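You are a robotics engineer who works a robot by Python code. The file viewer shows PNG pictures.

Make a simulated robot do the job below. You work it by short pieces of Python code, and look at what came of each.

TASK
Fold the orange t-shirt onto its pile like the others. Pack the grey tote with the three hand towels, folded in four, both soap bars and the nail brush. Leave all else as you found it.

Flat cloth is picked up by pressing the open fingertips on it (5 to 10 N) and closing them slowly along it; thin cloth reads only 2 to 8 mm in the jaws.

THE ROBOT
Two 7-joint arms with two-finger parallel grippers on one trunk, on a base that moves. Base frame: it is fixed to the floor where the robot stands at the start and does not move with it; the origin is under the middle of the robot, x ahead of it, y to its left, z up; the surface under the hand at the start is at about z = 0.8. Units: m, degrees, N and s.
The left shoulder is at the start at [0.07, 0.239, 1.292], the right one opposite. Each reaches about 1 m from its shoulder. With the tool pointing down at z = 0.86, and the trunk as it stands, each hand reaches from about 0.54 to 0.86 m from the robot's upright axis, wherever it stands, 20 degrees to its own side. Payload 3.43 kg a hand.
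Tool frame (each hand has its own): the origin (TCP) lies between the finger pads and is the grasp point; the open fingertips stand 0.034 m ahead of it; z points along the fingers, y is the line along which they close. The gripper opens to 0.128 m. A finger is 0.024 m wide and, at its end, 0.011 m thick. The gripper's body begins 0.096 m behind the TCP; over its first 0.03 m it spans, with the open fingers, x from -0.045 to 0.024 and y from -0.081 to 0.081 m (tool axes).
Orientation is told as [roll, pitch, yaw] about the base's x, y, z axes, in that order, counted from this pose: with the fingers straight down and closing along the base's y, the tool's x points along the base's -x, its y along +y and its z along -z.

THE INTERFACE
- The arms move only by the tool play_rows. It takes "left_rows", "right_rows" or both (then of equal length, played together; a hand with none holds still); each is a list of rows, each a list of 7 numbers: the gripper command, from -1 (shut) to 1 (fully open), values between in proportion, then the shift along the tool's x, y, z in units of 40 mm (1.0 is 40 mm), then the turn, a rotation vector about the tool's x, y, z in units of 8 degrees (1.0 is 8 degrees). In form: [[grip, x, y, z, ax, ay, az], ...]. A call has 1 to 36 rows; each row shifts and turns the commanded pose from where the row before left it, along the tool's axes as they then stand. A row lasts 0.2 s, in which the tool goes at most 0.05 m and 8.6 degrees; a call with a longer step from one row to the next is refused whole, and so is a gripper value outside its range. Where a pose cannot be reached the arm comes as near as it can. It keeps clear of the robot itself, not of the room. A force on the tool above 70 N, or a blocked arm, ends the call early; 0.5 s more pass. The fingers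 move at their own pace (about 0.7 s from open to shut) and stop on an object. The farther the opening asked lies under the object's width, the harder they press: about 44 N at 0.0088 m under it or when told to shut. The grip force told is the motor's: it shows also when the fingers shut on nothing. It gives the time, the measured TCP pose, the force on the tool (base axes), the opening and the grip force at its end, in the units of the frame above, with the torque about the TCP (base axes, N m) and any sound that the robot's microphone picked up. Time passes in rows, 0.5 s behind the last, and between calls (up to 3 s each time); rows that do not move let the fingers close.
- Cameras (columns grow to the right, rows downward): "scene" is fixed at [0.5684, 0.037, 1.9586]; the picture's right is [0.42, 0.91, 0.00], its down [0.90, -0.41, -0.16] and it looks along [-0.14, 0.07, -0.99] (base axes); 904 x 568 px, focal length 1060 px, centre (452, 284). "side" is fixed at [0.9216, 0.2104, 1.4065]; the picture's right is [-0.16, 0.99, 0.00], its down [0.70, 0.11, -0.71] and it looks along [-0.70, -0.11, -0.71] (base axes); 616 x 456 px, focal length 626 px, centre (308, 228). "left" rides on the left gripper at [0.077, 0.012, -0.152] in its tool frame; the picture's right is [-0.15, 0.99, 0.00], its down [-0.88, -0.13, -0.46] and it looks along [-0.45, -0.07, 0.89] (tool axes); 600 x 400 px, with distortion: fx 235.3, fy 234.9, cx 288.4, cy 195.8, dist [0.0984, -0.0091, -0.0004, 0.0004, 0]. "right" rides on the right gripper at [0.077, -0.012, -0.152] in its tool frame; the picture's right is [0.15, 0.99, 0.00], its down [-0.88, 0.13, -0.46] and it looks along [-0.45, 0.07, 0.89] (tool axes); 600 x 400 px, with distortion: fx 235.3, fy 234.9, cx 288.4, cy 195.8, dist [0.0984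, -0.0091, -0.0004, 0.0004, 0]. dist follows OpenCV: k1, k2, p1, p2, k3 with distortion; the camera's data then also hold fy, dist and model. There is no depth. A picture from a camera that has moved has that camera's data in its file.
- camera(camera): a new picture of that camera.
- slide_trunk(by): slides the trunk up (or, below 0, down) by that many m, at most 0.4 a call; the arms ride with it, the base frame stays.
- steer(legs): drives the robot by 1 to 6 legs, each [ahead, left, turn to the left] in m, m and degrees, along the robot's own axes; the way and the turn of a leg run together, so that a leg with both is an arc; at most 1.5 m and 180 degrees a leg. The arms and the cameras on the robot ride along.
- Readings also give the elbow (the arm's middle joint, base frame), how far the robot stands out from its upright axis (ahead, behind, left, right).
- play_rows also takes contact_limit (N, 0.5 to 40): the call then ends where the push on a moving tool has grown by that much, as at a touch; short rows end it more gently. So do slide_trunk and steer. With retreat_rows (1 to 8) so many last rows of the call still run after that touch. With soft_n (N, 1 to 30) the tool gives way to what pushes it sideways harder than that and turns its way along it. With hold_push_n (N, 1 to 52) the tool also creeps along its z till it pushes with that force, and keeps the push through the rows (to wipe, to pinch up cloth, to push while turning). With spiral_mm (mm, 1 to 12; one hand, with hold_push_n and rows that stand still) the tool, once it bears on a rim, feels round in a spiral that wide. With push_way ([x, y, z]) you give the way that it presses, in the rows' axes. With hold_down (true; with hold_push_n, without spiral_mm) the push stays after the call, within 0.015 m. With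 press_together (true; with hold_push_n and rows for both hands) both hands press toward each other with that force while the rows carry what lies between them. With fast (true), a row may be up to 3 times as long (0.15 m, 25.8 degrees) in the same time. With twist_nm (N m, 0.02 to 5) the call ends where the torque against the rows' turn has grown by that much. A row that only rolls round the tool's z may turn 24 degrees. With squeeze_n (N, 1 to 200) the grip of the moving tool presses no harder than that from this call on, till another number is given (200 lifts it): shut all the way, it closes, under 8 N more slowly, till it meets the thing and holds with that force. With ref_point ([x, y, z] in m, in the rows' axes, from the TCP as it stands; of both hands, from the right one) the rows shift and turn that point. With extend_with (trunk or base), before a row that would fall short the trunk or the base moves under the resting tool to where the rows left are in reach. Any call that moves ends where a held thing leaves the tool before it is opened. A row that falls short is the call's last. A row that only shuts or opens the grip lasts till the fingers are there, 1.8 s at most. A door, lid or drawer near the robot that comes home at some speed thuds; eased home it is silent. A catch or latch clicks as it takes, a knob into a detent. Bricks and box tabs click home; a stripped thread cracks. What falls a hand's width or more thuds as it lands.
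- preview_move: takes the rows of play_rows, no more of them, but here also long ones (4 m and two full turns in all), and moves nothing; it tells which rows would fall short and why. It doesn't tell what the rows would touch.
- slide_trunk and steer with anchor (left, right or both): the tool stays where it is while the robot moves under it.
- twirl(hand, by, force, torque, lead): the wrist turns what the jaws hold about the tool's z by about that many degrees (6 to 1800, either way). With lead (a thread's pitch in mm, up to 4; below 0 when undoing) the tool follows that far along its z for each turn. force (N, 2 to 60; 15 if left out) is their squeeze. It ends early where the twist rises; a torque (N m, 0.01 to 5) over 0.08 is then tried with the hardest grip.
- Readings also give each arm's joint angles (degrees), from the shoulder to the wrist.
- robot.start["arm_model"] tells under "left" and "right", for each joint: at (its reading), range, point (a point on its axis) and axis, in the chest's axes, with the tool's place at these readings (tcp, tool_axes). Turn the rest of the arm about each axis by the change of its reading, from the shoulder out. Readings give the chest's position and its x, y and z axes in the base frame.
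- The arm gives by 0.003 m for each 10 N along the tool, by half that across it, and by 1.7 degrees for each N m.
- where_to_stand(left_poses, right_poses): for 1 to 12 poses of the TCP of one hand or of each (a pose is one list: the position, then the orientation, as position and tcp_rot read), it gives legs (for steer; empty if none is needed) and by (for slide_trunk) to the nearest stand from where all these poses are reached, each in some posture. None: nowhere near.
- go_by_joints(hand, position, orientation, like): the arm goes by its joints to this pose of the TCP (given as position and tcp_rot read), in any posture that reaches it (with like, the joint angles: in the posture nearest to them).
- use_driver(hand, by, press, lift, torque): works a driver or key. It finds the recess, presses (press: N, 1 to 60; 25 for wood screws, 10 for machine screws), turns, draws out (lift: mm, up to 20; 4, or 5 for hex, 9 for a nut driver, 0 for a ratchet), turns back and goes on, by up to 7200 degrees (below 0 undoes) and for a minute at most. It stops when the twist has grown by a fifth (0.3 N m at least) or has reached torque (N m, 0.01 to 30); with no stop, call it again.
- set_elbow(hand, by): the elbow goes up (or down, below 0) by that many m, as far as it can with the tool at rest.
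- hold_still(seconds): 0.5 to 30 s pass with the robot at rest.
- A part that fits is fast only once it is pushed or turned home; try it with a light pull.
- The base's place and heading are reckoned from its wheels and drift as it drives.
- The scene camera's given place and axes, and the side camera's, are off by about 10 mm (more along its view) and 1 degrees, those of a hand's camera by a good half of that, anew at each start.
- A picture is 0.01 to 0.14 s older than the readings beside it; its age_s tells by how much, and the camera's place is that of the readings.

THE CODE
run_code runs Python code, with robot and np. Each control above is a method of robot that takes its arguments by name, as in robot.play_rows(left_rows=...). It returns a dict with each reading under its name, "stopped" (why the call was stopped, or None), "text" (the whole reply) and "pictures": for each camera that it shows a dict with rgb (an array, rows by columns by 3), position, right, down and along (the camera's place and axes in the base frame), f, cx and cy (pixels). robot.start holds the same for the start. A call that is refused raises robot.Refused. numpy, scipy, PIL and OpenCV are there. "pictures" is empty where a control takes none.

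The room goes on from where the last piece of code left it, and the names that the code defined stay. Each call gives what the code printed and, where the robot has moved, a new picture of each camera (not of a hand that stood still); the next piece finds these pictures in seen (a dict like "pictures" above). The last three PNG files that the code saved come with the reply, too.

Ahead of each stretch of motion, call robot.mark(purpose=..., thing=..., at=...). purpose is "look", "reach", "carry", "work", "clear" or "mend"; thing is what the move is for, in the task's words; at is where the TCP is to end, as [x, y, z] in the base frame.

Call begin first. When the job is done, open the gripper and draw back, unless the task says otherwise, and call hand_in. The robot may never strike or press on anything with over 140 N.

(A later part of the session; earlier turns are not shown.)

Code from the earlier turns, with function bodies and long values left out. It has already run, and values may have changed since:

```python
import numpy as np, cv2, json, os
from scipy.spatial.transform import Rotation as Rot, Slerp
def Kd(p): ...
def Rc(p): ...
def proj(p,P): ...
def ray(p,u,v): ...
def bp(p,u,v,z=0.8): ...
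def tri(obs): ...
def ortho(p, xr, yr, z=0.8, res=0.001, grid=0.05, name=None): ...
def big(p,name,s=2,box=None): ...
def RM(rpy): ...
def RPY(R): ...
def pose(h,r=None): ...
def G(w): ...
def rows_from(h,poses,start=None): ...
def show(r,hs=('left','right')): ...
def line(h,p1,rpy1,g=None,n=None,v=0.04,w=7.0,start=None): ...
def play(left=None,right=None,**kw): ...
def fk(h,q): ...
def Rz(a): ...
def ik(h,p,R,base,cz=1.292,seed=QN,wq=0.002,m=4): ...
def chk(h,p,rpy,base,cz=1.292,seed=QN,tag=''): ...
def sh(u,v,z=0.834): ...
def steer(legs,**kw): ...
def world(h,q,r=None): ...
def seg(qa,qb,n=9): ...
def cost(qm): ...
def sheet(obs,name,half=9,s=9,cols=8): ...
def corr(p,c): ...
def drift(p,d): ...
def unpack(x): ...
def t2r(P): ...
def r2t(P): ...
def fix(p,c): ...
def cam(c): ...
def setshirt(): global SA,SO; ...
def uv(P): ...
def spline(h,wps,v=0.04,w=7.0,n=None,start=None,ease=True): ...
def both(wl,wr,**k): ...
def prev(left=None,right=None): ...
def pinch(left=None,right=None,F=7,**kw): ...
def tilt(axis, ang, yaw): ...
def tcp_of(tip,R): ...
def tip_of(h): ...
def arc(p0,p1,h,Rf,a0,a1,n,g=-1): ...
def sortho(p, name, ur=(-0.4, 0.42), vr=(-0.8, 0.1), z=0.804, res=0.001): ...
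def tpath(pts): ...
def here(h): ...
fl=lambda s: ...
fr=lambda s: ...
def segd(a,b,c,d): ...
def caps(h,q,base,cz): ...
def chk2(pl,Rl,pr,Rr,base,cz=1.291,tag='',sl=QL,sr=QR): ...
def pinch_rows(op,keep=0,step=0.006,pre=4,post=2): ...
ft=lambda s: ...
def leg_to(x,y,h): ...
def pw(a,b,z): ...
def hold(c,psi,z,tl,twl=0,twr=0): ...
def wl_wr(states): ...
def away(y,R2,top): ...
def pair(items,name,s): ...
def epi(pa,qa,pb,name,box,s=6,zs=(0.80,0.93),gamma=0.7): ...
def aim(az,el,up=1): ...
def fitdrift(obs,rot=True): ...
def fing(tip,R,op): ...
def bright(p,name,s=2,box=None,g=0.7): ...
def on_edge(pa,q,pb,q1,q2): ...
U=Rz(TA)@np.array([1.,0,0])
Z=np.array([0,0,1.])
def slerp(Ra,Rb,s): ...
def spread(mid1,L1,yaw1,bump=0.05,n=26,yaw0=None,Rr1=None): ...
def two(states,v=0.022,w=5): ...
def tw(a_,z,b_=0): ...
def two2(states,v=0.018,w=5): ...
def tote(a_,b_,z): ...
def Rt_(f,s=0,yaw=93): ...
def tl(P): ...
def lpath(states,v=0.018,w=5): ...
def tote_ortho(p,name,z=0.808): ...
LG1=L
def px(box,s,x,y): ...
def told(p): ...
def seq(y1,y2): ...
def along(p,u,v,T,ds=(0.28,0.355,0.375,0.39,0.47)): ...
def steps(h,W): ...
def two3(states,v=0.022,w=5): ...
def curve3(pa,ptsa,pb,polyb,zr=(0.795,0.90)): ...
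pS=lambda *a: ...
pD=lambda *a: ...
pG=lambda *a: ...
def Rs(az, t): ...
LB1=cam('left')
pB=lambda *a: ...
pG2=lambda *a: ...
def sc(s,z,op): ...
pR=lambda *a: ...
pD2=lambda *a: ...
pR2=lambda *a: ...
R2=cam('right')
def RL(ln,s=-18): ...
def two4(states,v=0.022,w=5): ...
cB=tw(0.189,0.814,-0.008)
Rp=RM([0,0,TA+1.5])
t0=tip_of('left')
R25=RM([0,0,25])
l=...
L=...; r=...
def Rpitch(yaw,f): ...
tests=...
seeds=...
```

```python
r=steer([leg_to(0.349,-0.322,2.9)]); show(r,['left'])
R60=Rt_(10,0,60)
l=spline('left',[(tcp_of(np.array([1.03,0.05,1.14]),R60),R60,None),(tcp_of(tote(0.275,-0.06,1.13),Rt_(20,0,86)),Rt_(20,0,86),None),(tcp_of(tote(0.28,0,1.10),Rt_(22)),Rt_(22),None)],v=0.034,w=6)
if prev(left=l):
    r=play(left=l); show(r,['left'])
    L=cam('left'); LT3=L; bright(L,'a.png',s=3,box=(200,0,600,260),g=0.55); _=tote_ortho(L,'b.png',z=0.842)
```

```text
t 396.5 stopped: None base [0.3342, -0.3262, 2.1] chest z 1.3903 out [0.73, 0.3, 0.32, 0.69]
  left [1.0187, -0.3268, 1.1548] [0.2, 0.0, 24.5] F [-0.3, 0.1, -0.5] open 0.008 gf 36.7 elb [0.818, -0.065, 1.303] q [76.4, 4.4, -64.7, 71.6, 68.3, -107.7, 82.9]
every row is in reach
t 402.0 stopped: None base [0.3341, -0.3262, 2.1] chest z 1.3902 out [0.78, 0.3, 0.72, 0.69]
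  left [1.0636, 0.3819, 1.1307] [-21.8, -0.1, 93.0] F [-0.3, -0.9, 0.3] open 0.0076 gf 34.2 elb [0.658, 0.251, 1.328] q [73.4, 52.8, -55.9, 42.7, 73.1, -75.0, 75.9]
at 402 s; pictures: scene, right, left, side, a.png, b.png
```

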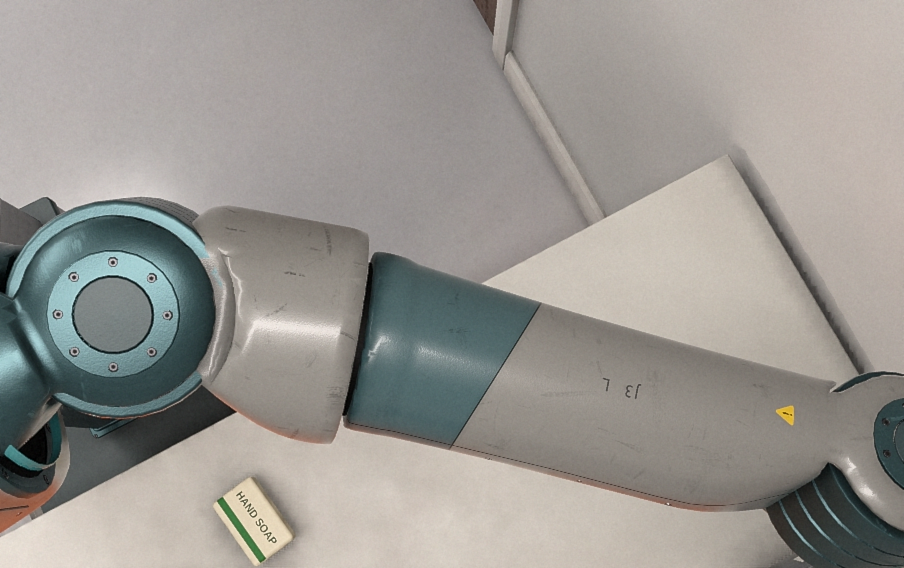

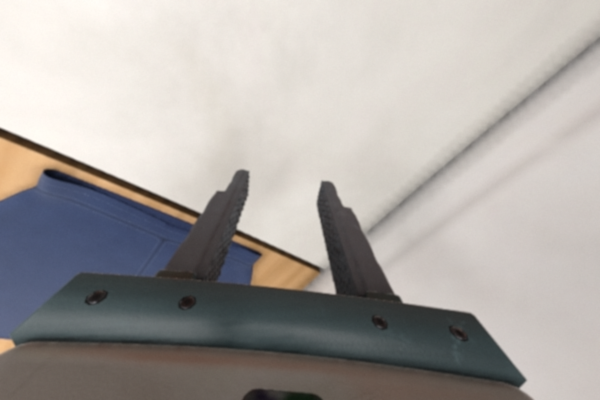

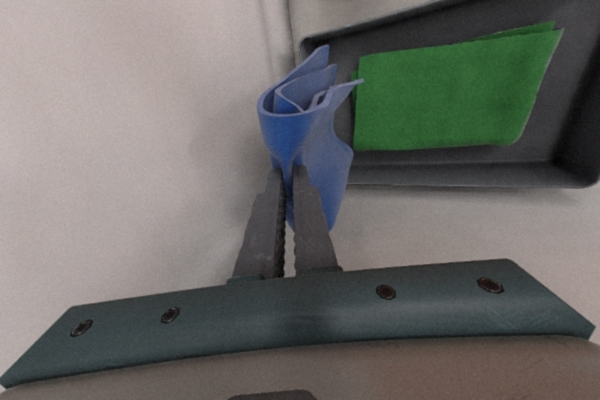

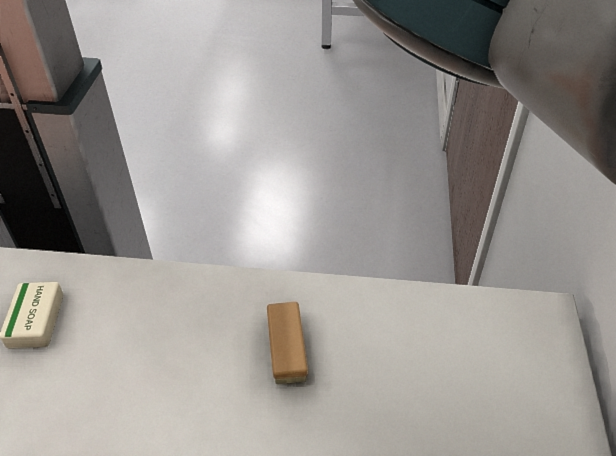

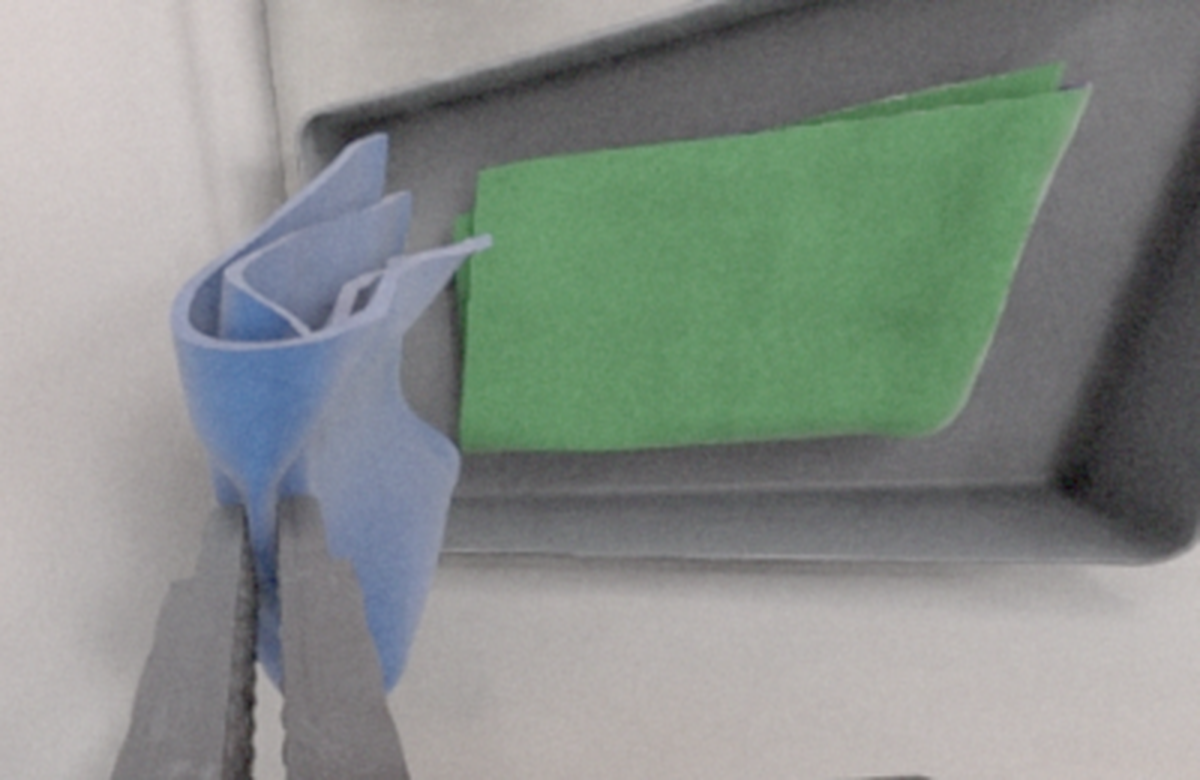

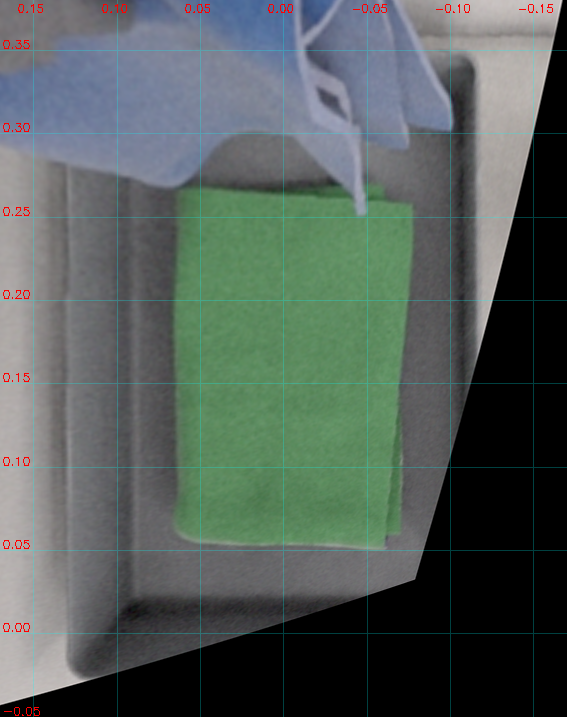

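```python
l=lpath([(0.305,0.008,1.07,25,None),(0.318,0.012,1.020,28,None),(0.295,0.012,1.006,28,None),(0.22,0.010,0.996,28,None)],v=0.016)
if prev(left=l):
    r=play(left=l); show(r,['left'])
    L=cam('left'); bright(L,'a.png',s=3,box=(180,0,600,280),g=0.55); _=tote_ortho(L,'b.png',z=0.842)
```

```text
every row is in reach
t 407.0 stopped: None base [0.3341, -0.3262, 2.1] chest z 1.3906 out [0.72, 0.3, 0.73, 0.69]
  left [1.0013, 0.3848, 1.0264] [-28.2, 0.2, 93.1] F [-1.1, -0.5, 0.6] open 0.0073 gf 33.1 elb [0.56, 0.296, 1.278] q [52.2, 64.2, -53.1, 62.1, 78.8, -56.4, 83.1]
at 407 s; pictures: scene, left, side, a.png, b.png
```

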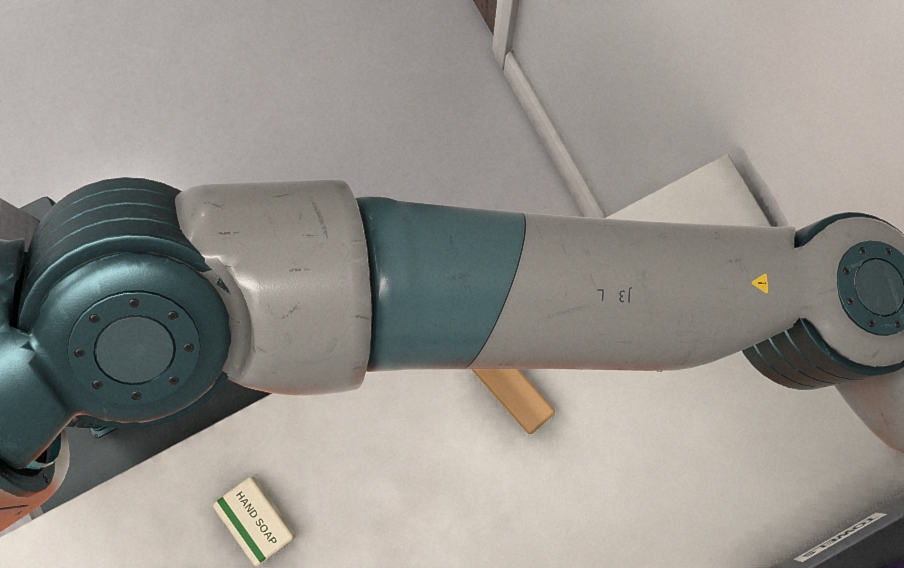

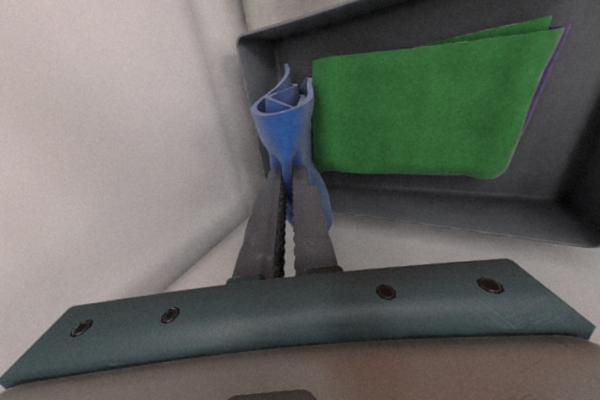

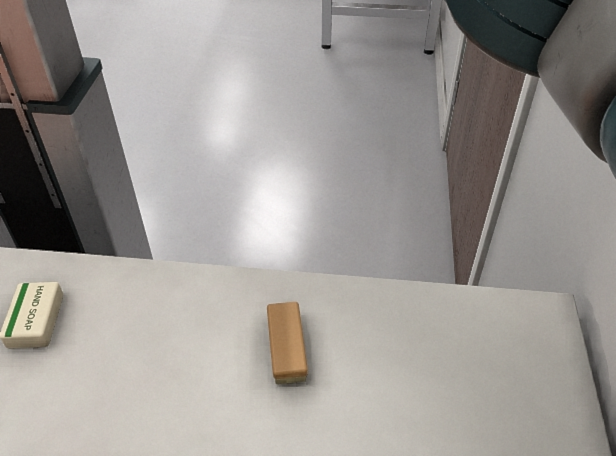

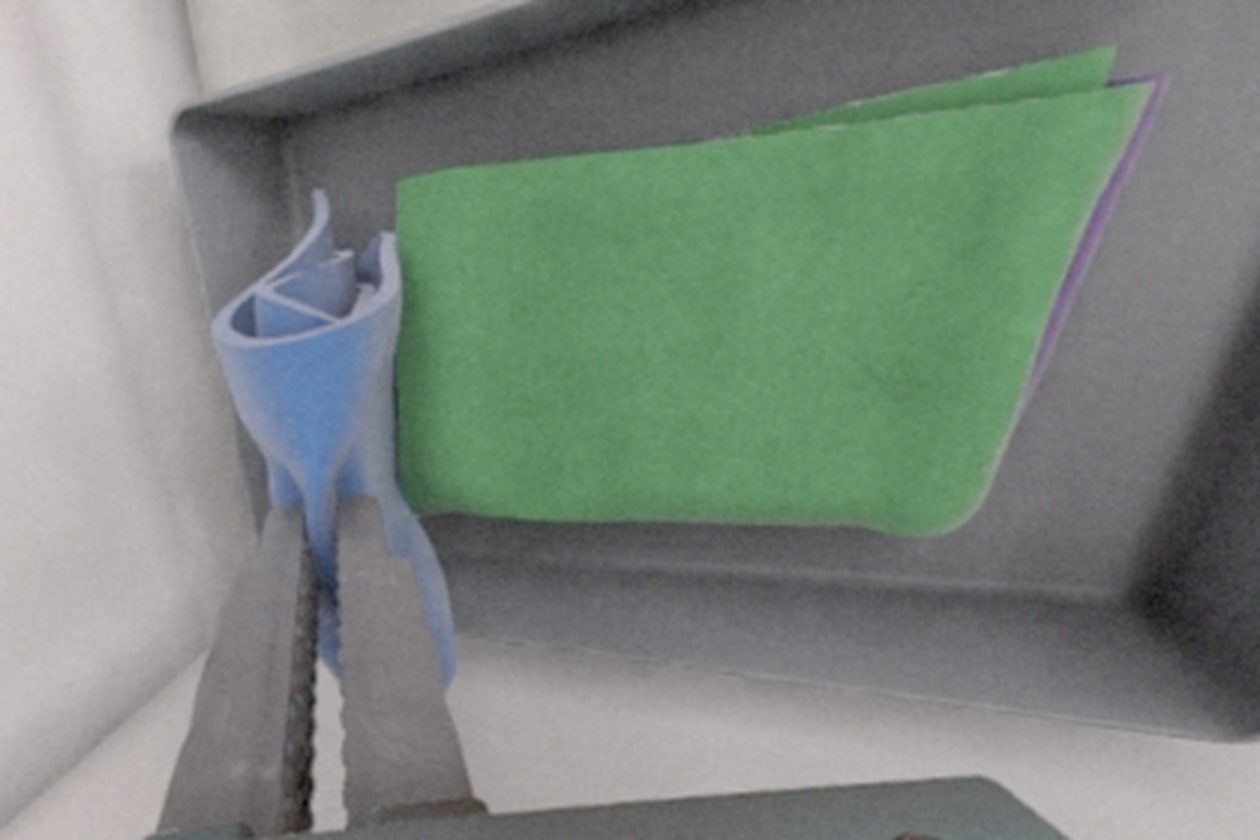

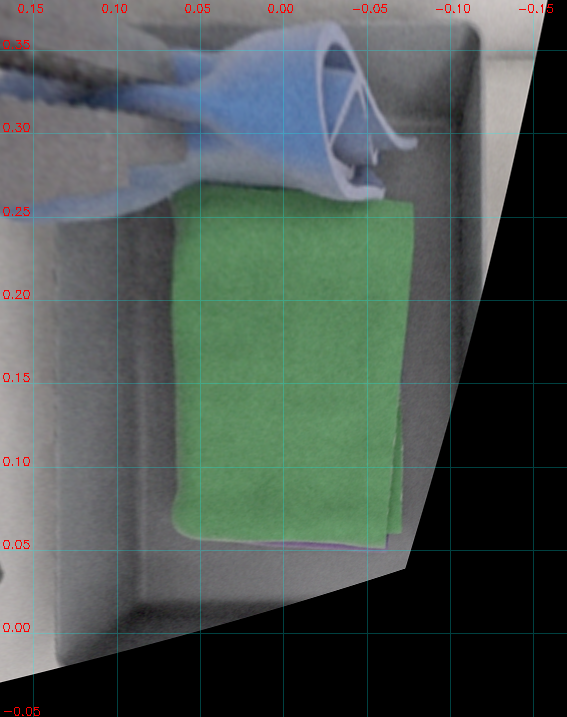

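```python
l=lpath([(0.15,0.006,0.968,28,None),(0.098,0.003,0.912,26,None),(0.072,0.001,0.864,24,None)],v=0.016)
if prev(left=l):
    r=play(left=l); show(r,['left'])
    L=cam('left'); LT4=L; bright(L,'a.png',s=3,box=(60,30,460,310),g=0.55); _=tote_ortho(L,'b.png',z=0.86)
```

```text
every row is in reach
t 411.0 stopped: None base [0.3341, -0.3262, 2.1] chest z 1.3902 out [0.58, 0.3, 0.74, 0.69]
  left [0.8551, 0.371, 0.8955] [-24.1, 0.2, 92.8] F [-0.4, -0.4, 2.3] open 0.0073 gf 33.2 elb [0.465, 0.325, 1.281] q [30.7, 75.1, -59.1, 77.6, 81.7, -36.6, 91.4]
at 411 s; pictures: scene, left, side, a.png, b.png
```

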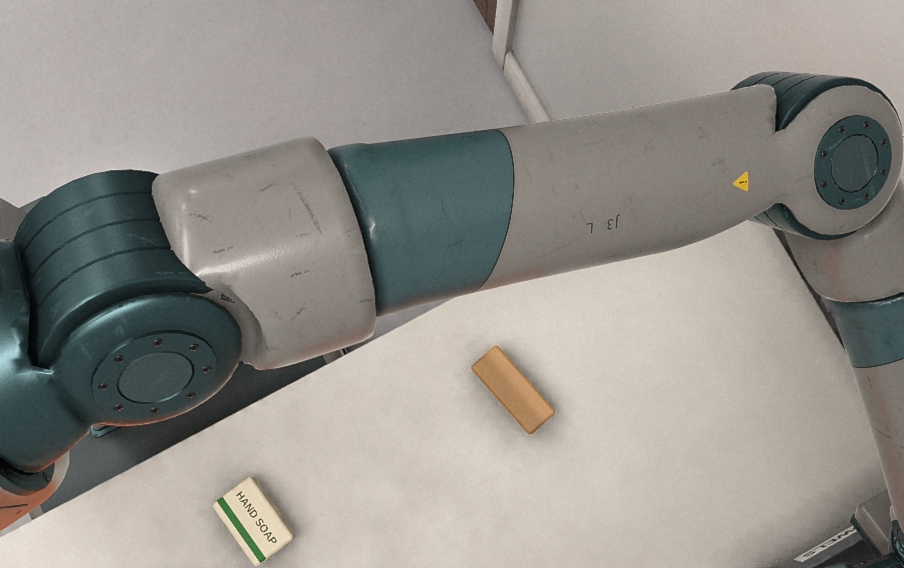

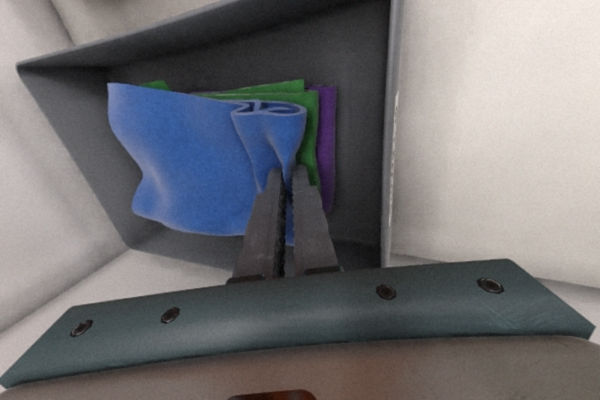

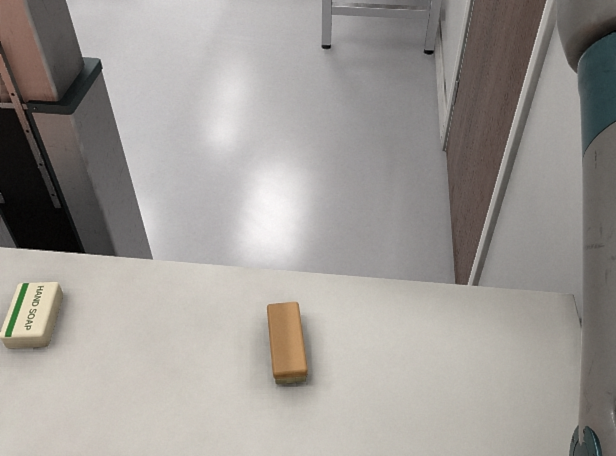

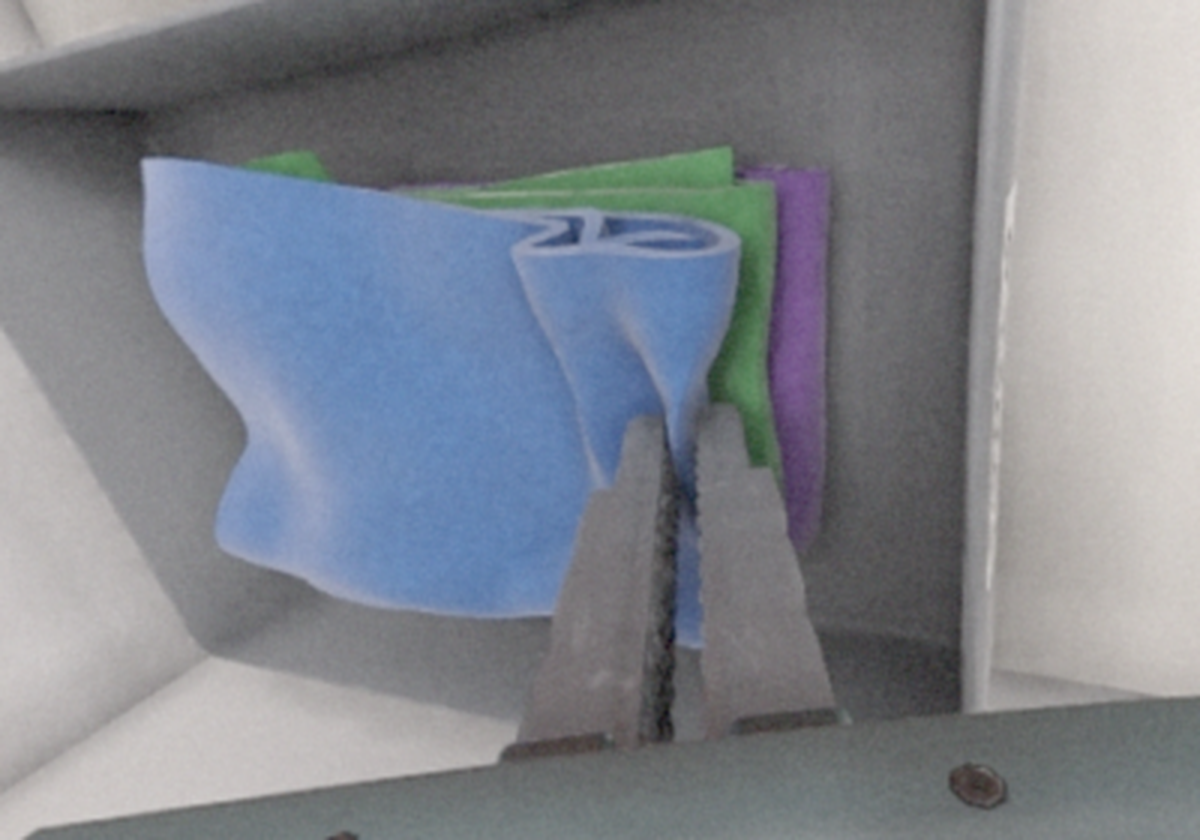

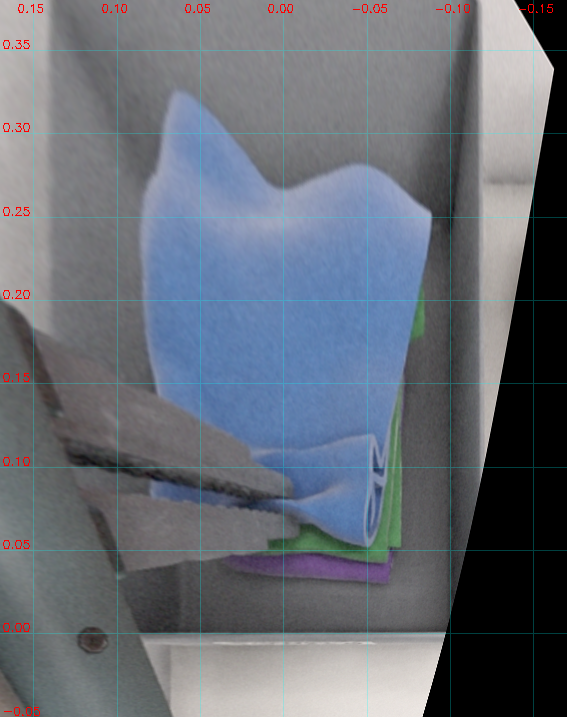

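```python
robot.mark(purpose="mend", thing="green hand towel", at=[float(v) for v in tcp_of(tote(0.255,0.008,1.045),Rt_(24))])
l=lpath([(0.11,0.003,0.915,25,None),(0.185,0.006,0.985,26,None),(0.255,0.008,1.035,25,None)],v=0.018)
if prev(left=l):
    r=play(left=l); show(r,['left'])
    L=cam('left'); LT5=L; bright(L,'a.png',s=4,box=(220,10,520,230),g=0.55); _=tote_ortho(L,'b.png',z=0.85)
```

```text
every row is in reach
t 414.7 stopped: None base [0.3341, -0.3262, 2.1] chest z 1.3895 out [0.76, 0.3, 0.73, 0.69]
  left [1.0367, 0.3861, 1.0647] [-25.1, 0.0, 93.1] F [-0.9, -0.9, 0.5] open 0.0073 gf 33.1 elb [0.611, 0.275, 1.291] q [62.1, 58.4, -54.4, 52.4, 76.5, -65.1, 79.3]
at 415 s; pictures: scene, left, side, a.png, b.png
```

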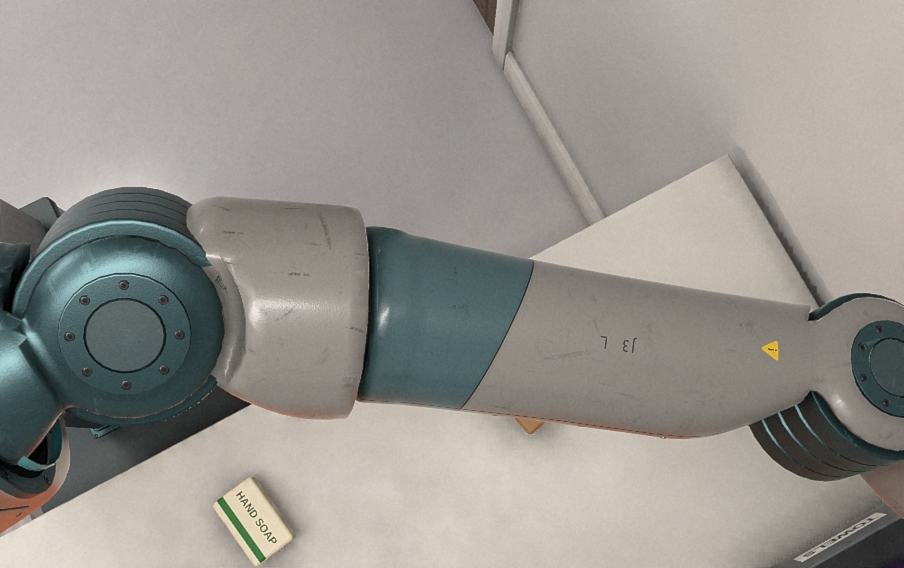

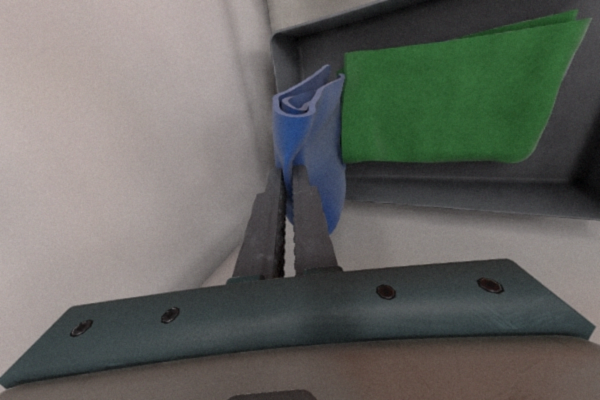

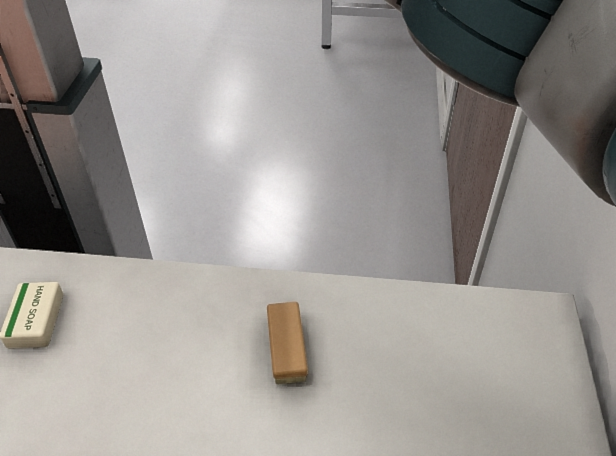

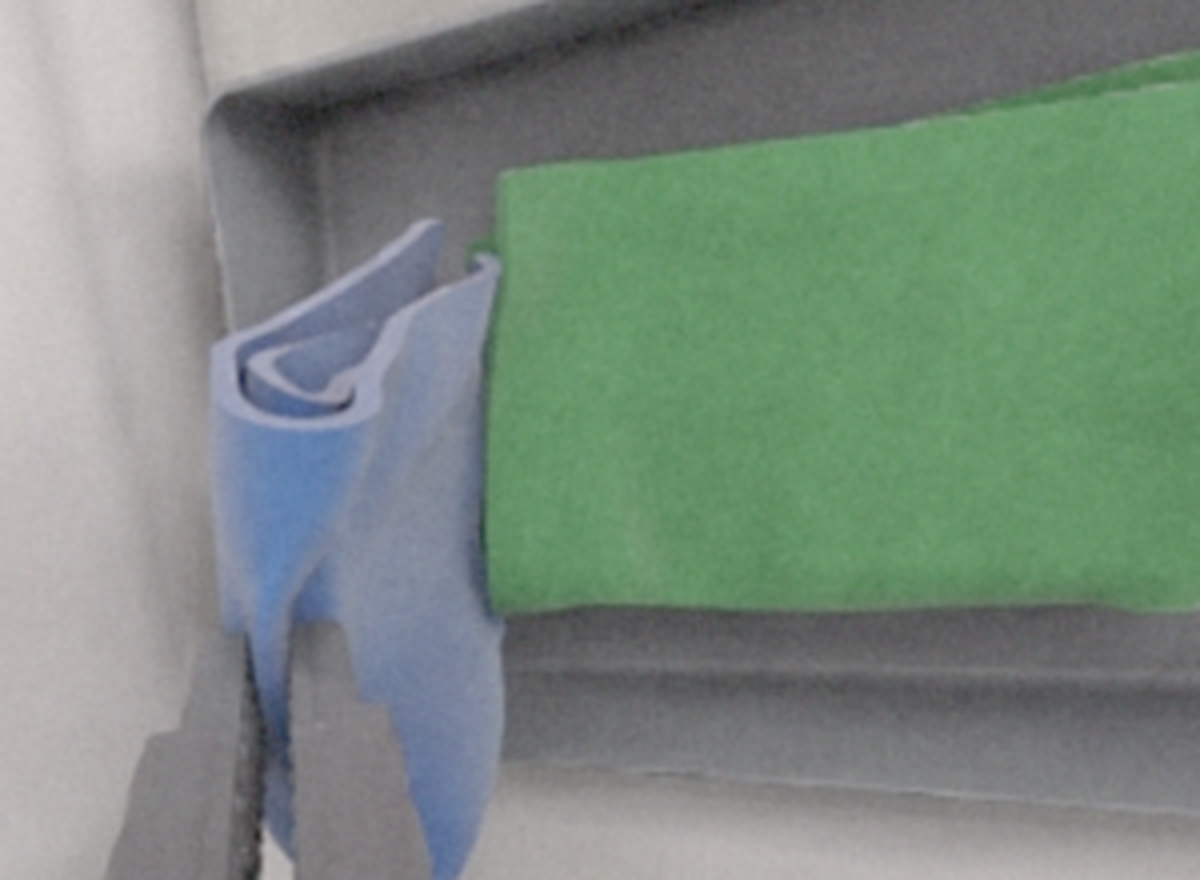

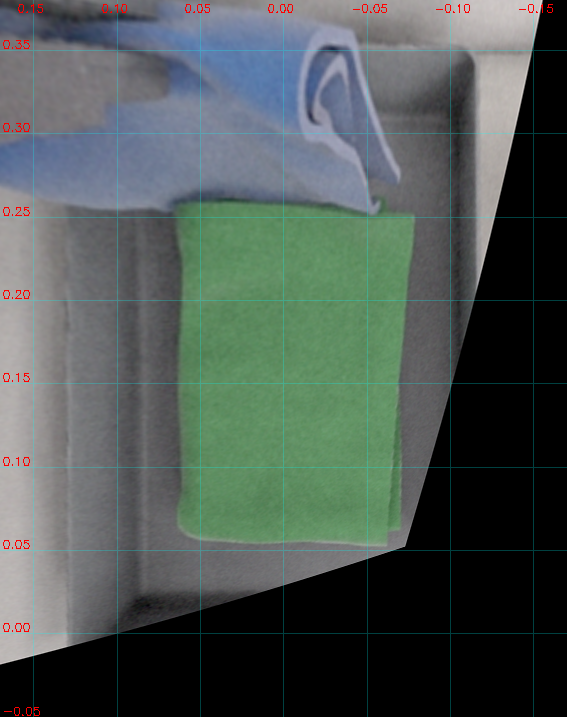

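```python
def mask(p,col):
    hsv=cv2.cvtColor(cv2.GaussianBlur(p['rgb'],(3,3),0),cv2.COLOR_RGB2HSV); h,s=hsv[...,0].astype(int),hsv[...,1]
    return {'g':(h>45)&(h<80)&(s>90),'p':(h>125)&(h<150)&(s>90),'b':(h>100)&(h<120)&(s>90)}[col]
for nm in ['LT2','LT3','LT5','LB1','R2']: print(nm,tl(np.array(globals()[nm]['position'])))
bright(LB1,'a.png',s=7,box=(40,110,210,220),g=0.6)
bright(R2,'b.png',s=12,box=(270,95,370,160),g=0.6)
bright(LG1,'c.png',s=7,box=(55,105,225,215),g=0.6)
```

```text
LT2 [ 0.0085 -0.0987  1.1332]
LT3 [ 0.2009 -0.0751  1.2658]
LT5 [ 0.1664 -0.0693  1.1957]
LB1 [-0.2257 -0.1068  1.1333]
R2 [-0.3699 -0.5729  1.1013]
at 415 s; pictures: a.png, b.png, c.png
```

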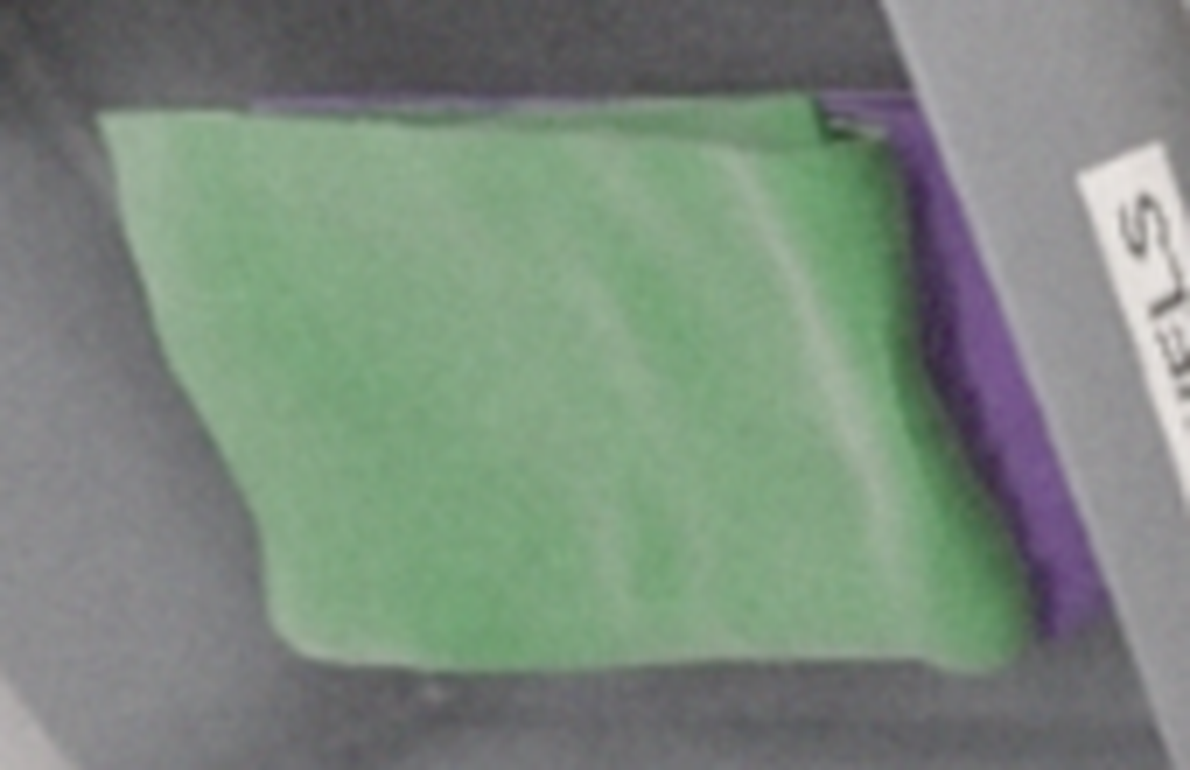

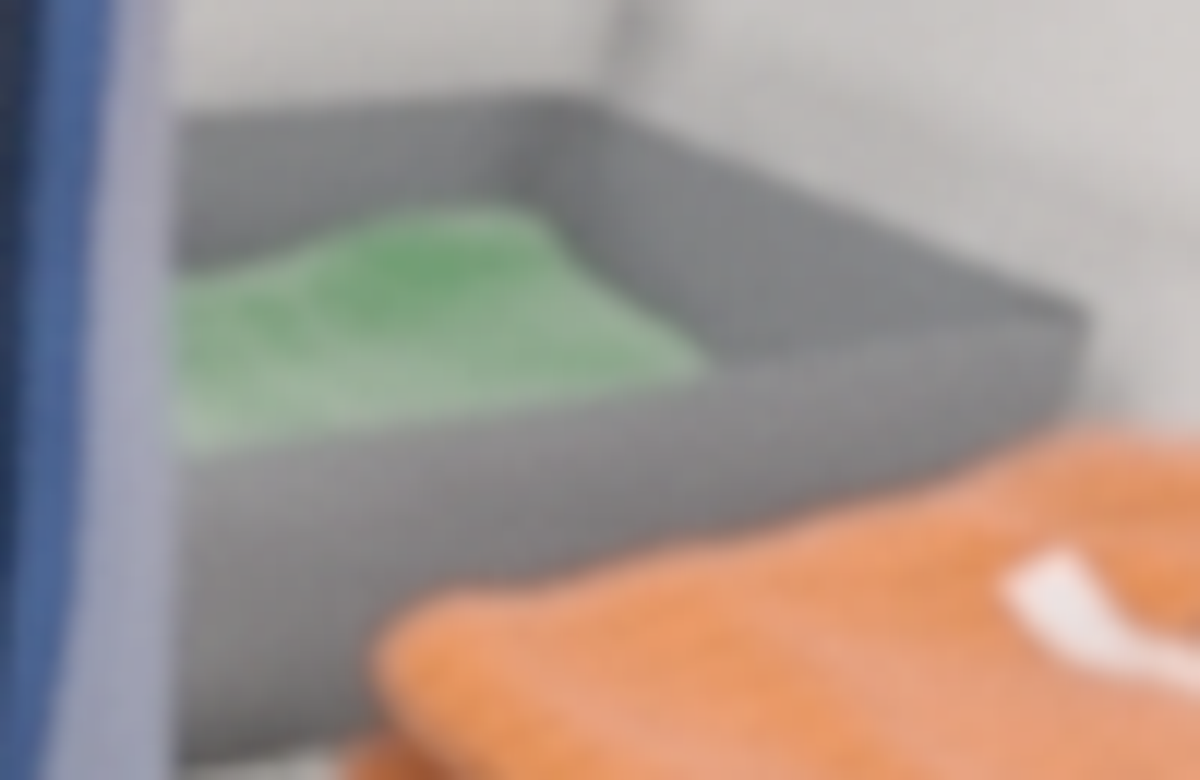

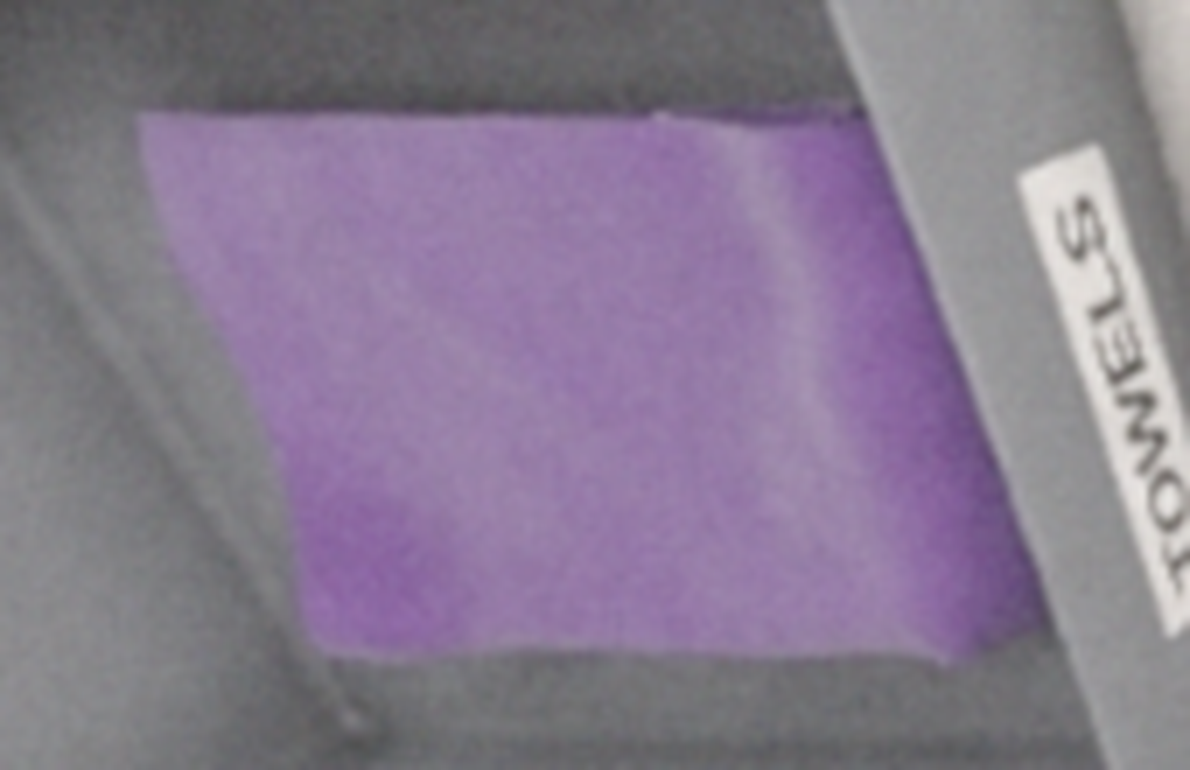

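```python
def contour(p,col,roi):
    m=mask(p,col).astype(np.uint8); mm=np.zeros_like(m); mm[roi[1]:roi[3],roi[0]:roi[2]]=m[roi[1]:roi[3],roi[0]:roi[2]]
    c=max(cv2.findContours(mm,cv2.RETR_EXTERNAL,cv2.CHAIN_APPROX_NONE)[0],key=len)[:,0,:].astype(float); return c
# left edge: silhouette in the low right-hand view, against the outline in the steep left-hand view
sil=[px((270,95),12,*a) for a in [(180,278),(240,268),(300,248),(350,222),(400,207),(460,202),(510,205),(545,218)]]
c3=contour(LT3,'g',(340,10,600,170))
for u,v in sil:
    o=np.array(R2['position']); rv=ray(R2,u,v); zs=np.arange(0.82,0.89,0.0005); P=o+np.outer((zs-o[2])/rv[2],rv); TLs=np.array([tl(x) for x in P]); k=TLs[:,1]>0.03
    uv=proj(LT3,P[k]); d_=np.linalg.norm(uv[:,None]-c3[None],axis=2).min(1); i=d_.argmin(); print(TLs[k][i].round(3),round(d_[i],1))
print('far edge')
pb1=lambda *a: px((40,110),7,*a)
E=[]
for q_ in [(100,118),(120,190),(145,290),(175,375),(215,440),(255,520),(268,600),(290,645)]:
    o=np.array(LB1['position']); rv=ray(LB1,*pb1(*q_)); zs=np.arange(0.82,0.89,0.0005); P=o+np.outer((zs-o[2])/rv[2],rv); TLs=np.array([tl(x) for x in P]); k=TLs[:,0]>0.235
    cc=c3[c3[:,0]<362]; uv=proj(LT3,P[k]); d_=np.linalg.norm(uv[:,None]-cc[None],axis=2).min(1); i=d_.argmin(); print(TLs[k][i].round(3),round(d_[i],1))
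print('near edge / corners')
for a_,b_ in [((885,135),(1088,88)),((812,97),(1063,64))]:
    X,res=tri([(LB1,*pb1(*a_)),(LT3,*px((200,0),3,*b_))]); print(tl(X).round(3),np.round(res,4))
```

```text
[0.146 0.059 0.853] 0.3
[0.167 0.058 0.855] 0.3
[0.19  0.06  0.858] 0.4
[0.204 0.056 0.866] 0.2
[0.221 0.054 0.87 ] 0.4
[0.243 0.052 0.87 ] 0.4
[0.262 0.05  0.869] 0.5
[0.262 0.035 0.87 ] 0.7
far edge
[ 0.256 -0.073  0.844] 0.5
[ 0.266 -0.057  0.842] 0.4
[ 0.263 -0.036  0.851] 0.4
[ 0.264 -0.016  0.855] 0.4
[ 0.263 -0.     0.857] 0.4
[0.262 0.02  0.859] 0.2
[0.264 0.04  0.866] 0.2
[0.26  0.051 0.869] 0.1
near edge / corners
[ 0.051 -0.059  0.843] [0.001 0.001]
[ 0.061 -0.068  0.847] [0.0011 0.0011]
at 415 s; pictures: none, as the robot has not moved
```

```python
robot.mark(purpose="carry", thing="blue hand towel", at=[float(v) for v in tcp_of(tote(0.078,0.002,0.872),Rt_(24))])
l=lpath([(0.246,0.008,1.044,26,None),(0.226,0.008,1.026,28,None),(0.18,0.006,1.002,28,None)],v=0.012)
if prev(left=l):
    r=play(left=l); show(r,['left'])
    L=cam('left'); LT6=L; bright(L,'a.png',s=4,box=(200,10,500,250),g=0.55); _=tote_ortho(L,'b.png',z=0.85)
```

```text
every row is in reach
t 417.0 stopped: None base [0.3341, -0.3262, 2.1] chest z 1.3895 out [0.68, 0.3, 0.74, 0.69]
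  left [0.9607, 0.3811, 1.0323] [-27.9, 0.0, 93.1] F [0.2, -0.5, 1.1] open 0.0073 gf 33.0 elb [0.517, 0.3159, 1.292] q [47.4, 70.7, -52.6, 72.2, 79.5, -54.7, 88.2]
at 417 s; pictures: scene, left, side, a.png, b.png
```

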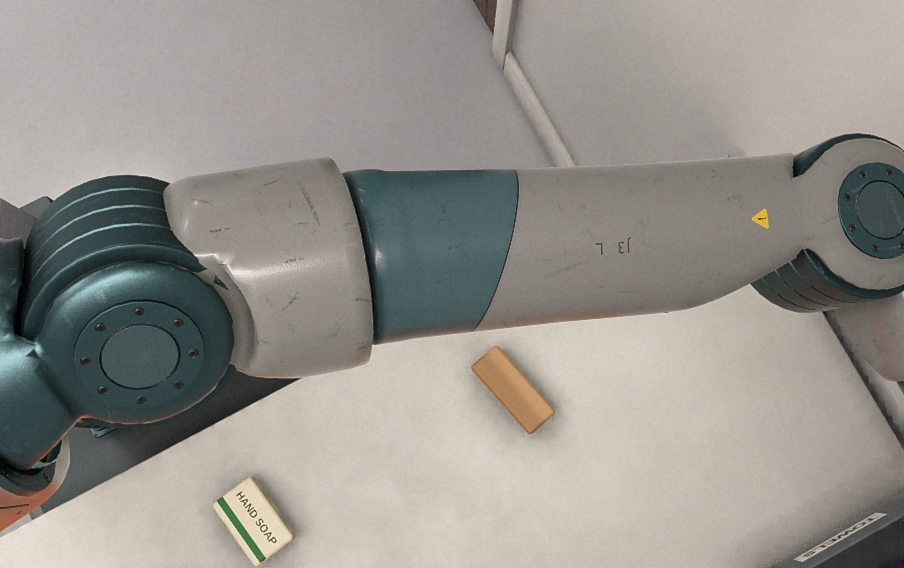

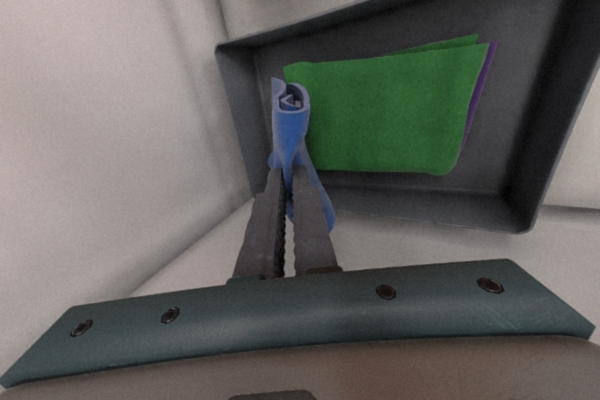

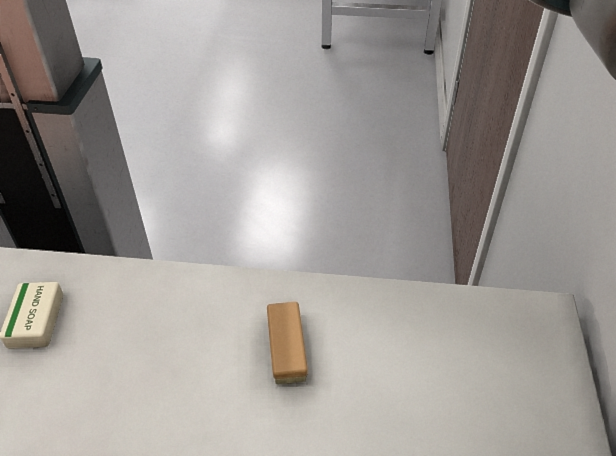

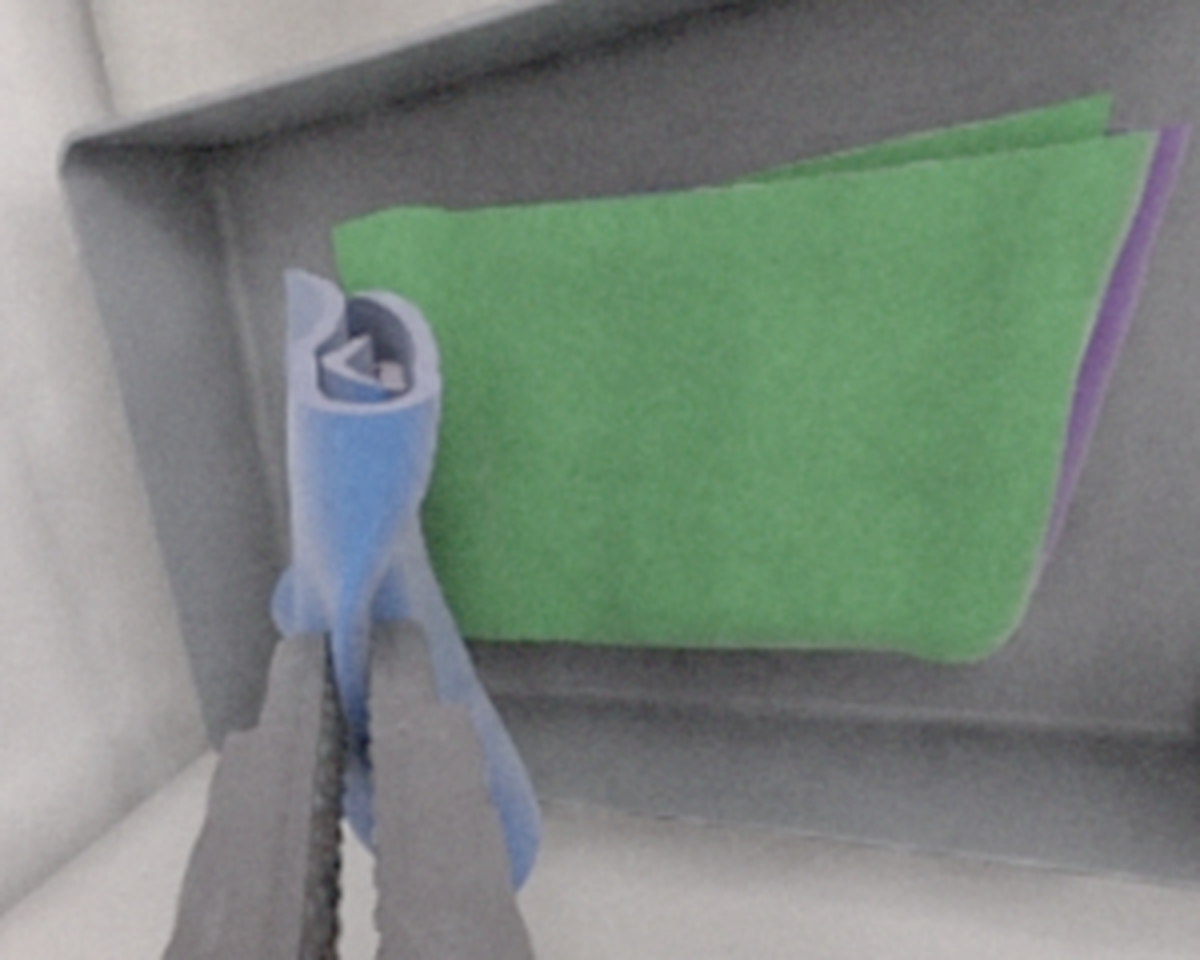

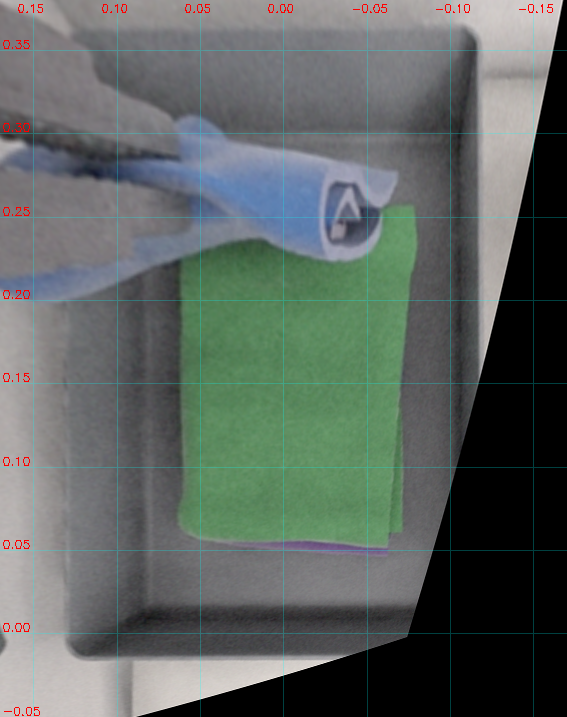

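```python
l=lpath([(0.145,0.004,0.962,28,None),(0.108,0.002,0.91,26,None),(0.084,0.0,0.869,25,None)],v=0.013)
if prev(left=l):
    r=play(left=l); show(r,['left'])
    L=cam('left'); LT7=L; bright(L,'a.png',s=3,box=(60,30,460,310),g=0.55); _=tote_ortho(L,'b.png',z=0.865)
```

```text
every row is in reach
t 420.8 stopped: None base [0.3341, -0.3262, 2.1] chest z 1.391 out [0.58, 0.3, 0.74, 0.69]
  left [0.8661, 0.3706, 0.9002] [-24.9, 0.2, 92.8] F [0.2, -0.6, 1.8] open 0.0073 gf 32.9 elb [0.47, 0.323, 1.279] q [31.3, 74.4, -58.4, 76.9, 81.4, -36.9, 91.0]
at 421 s; pictures: scene, left, side, a.png, b.png
```

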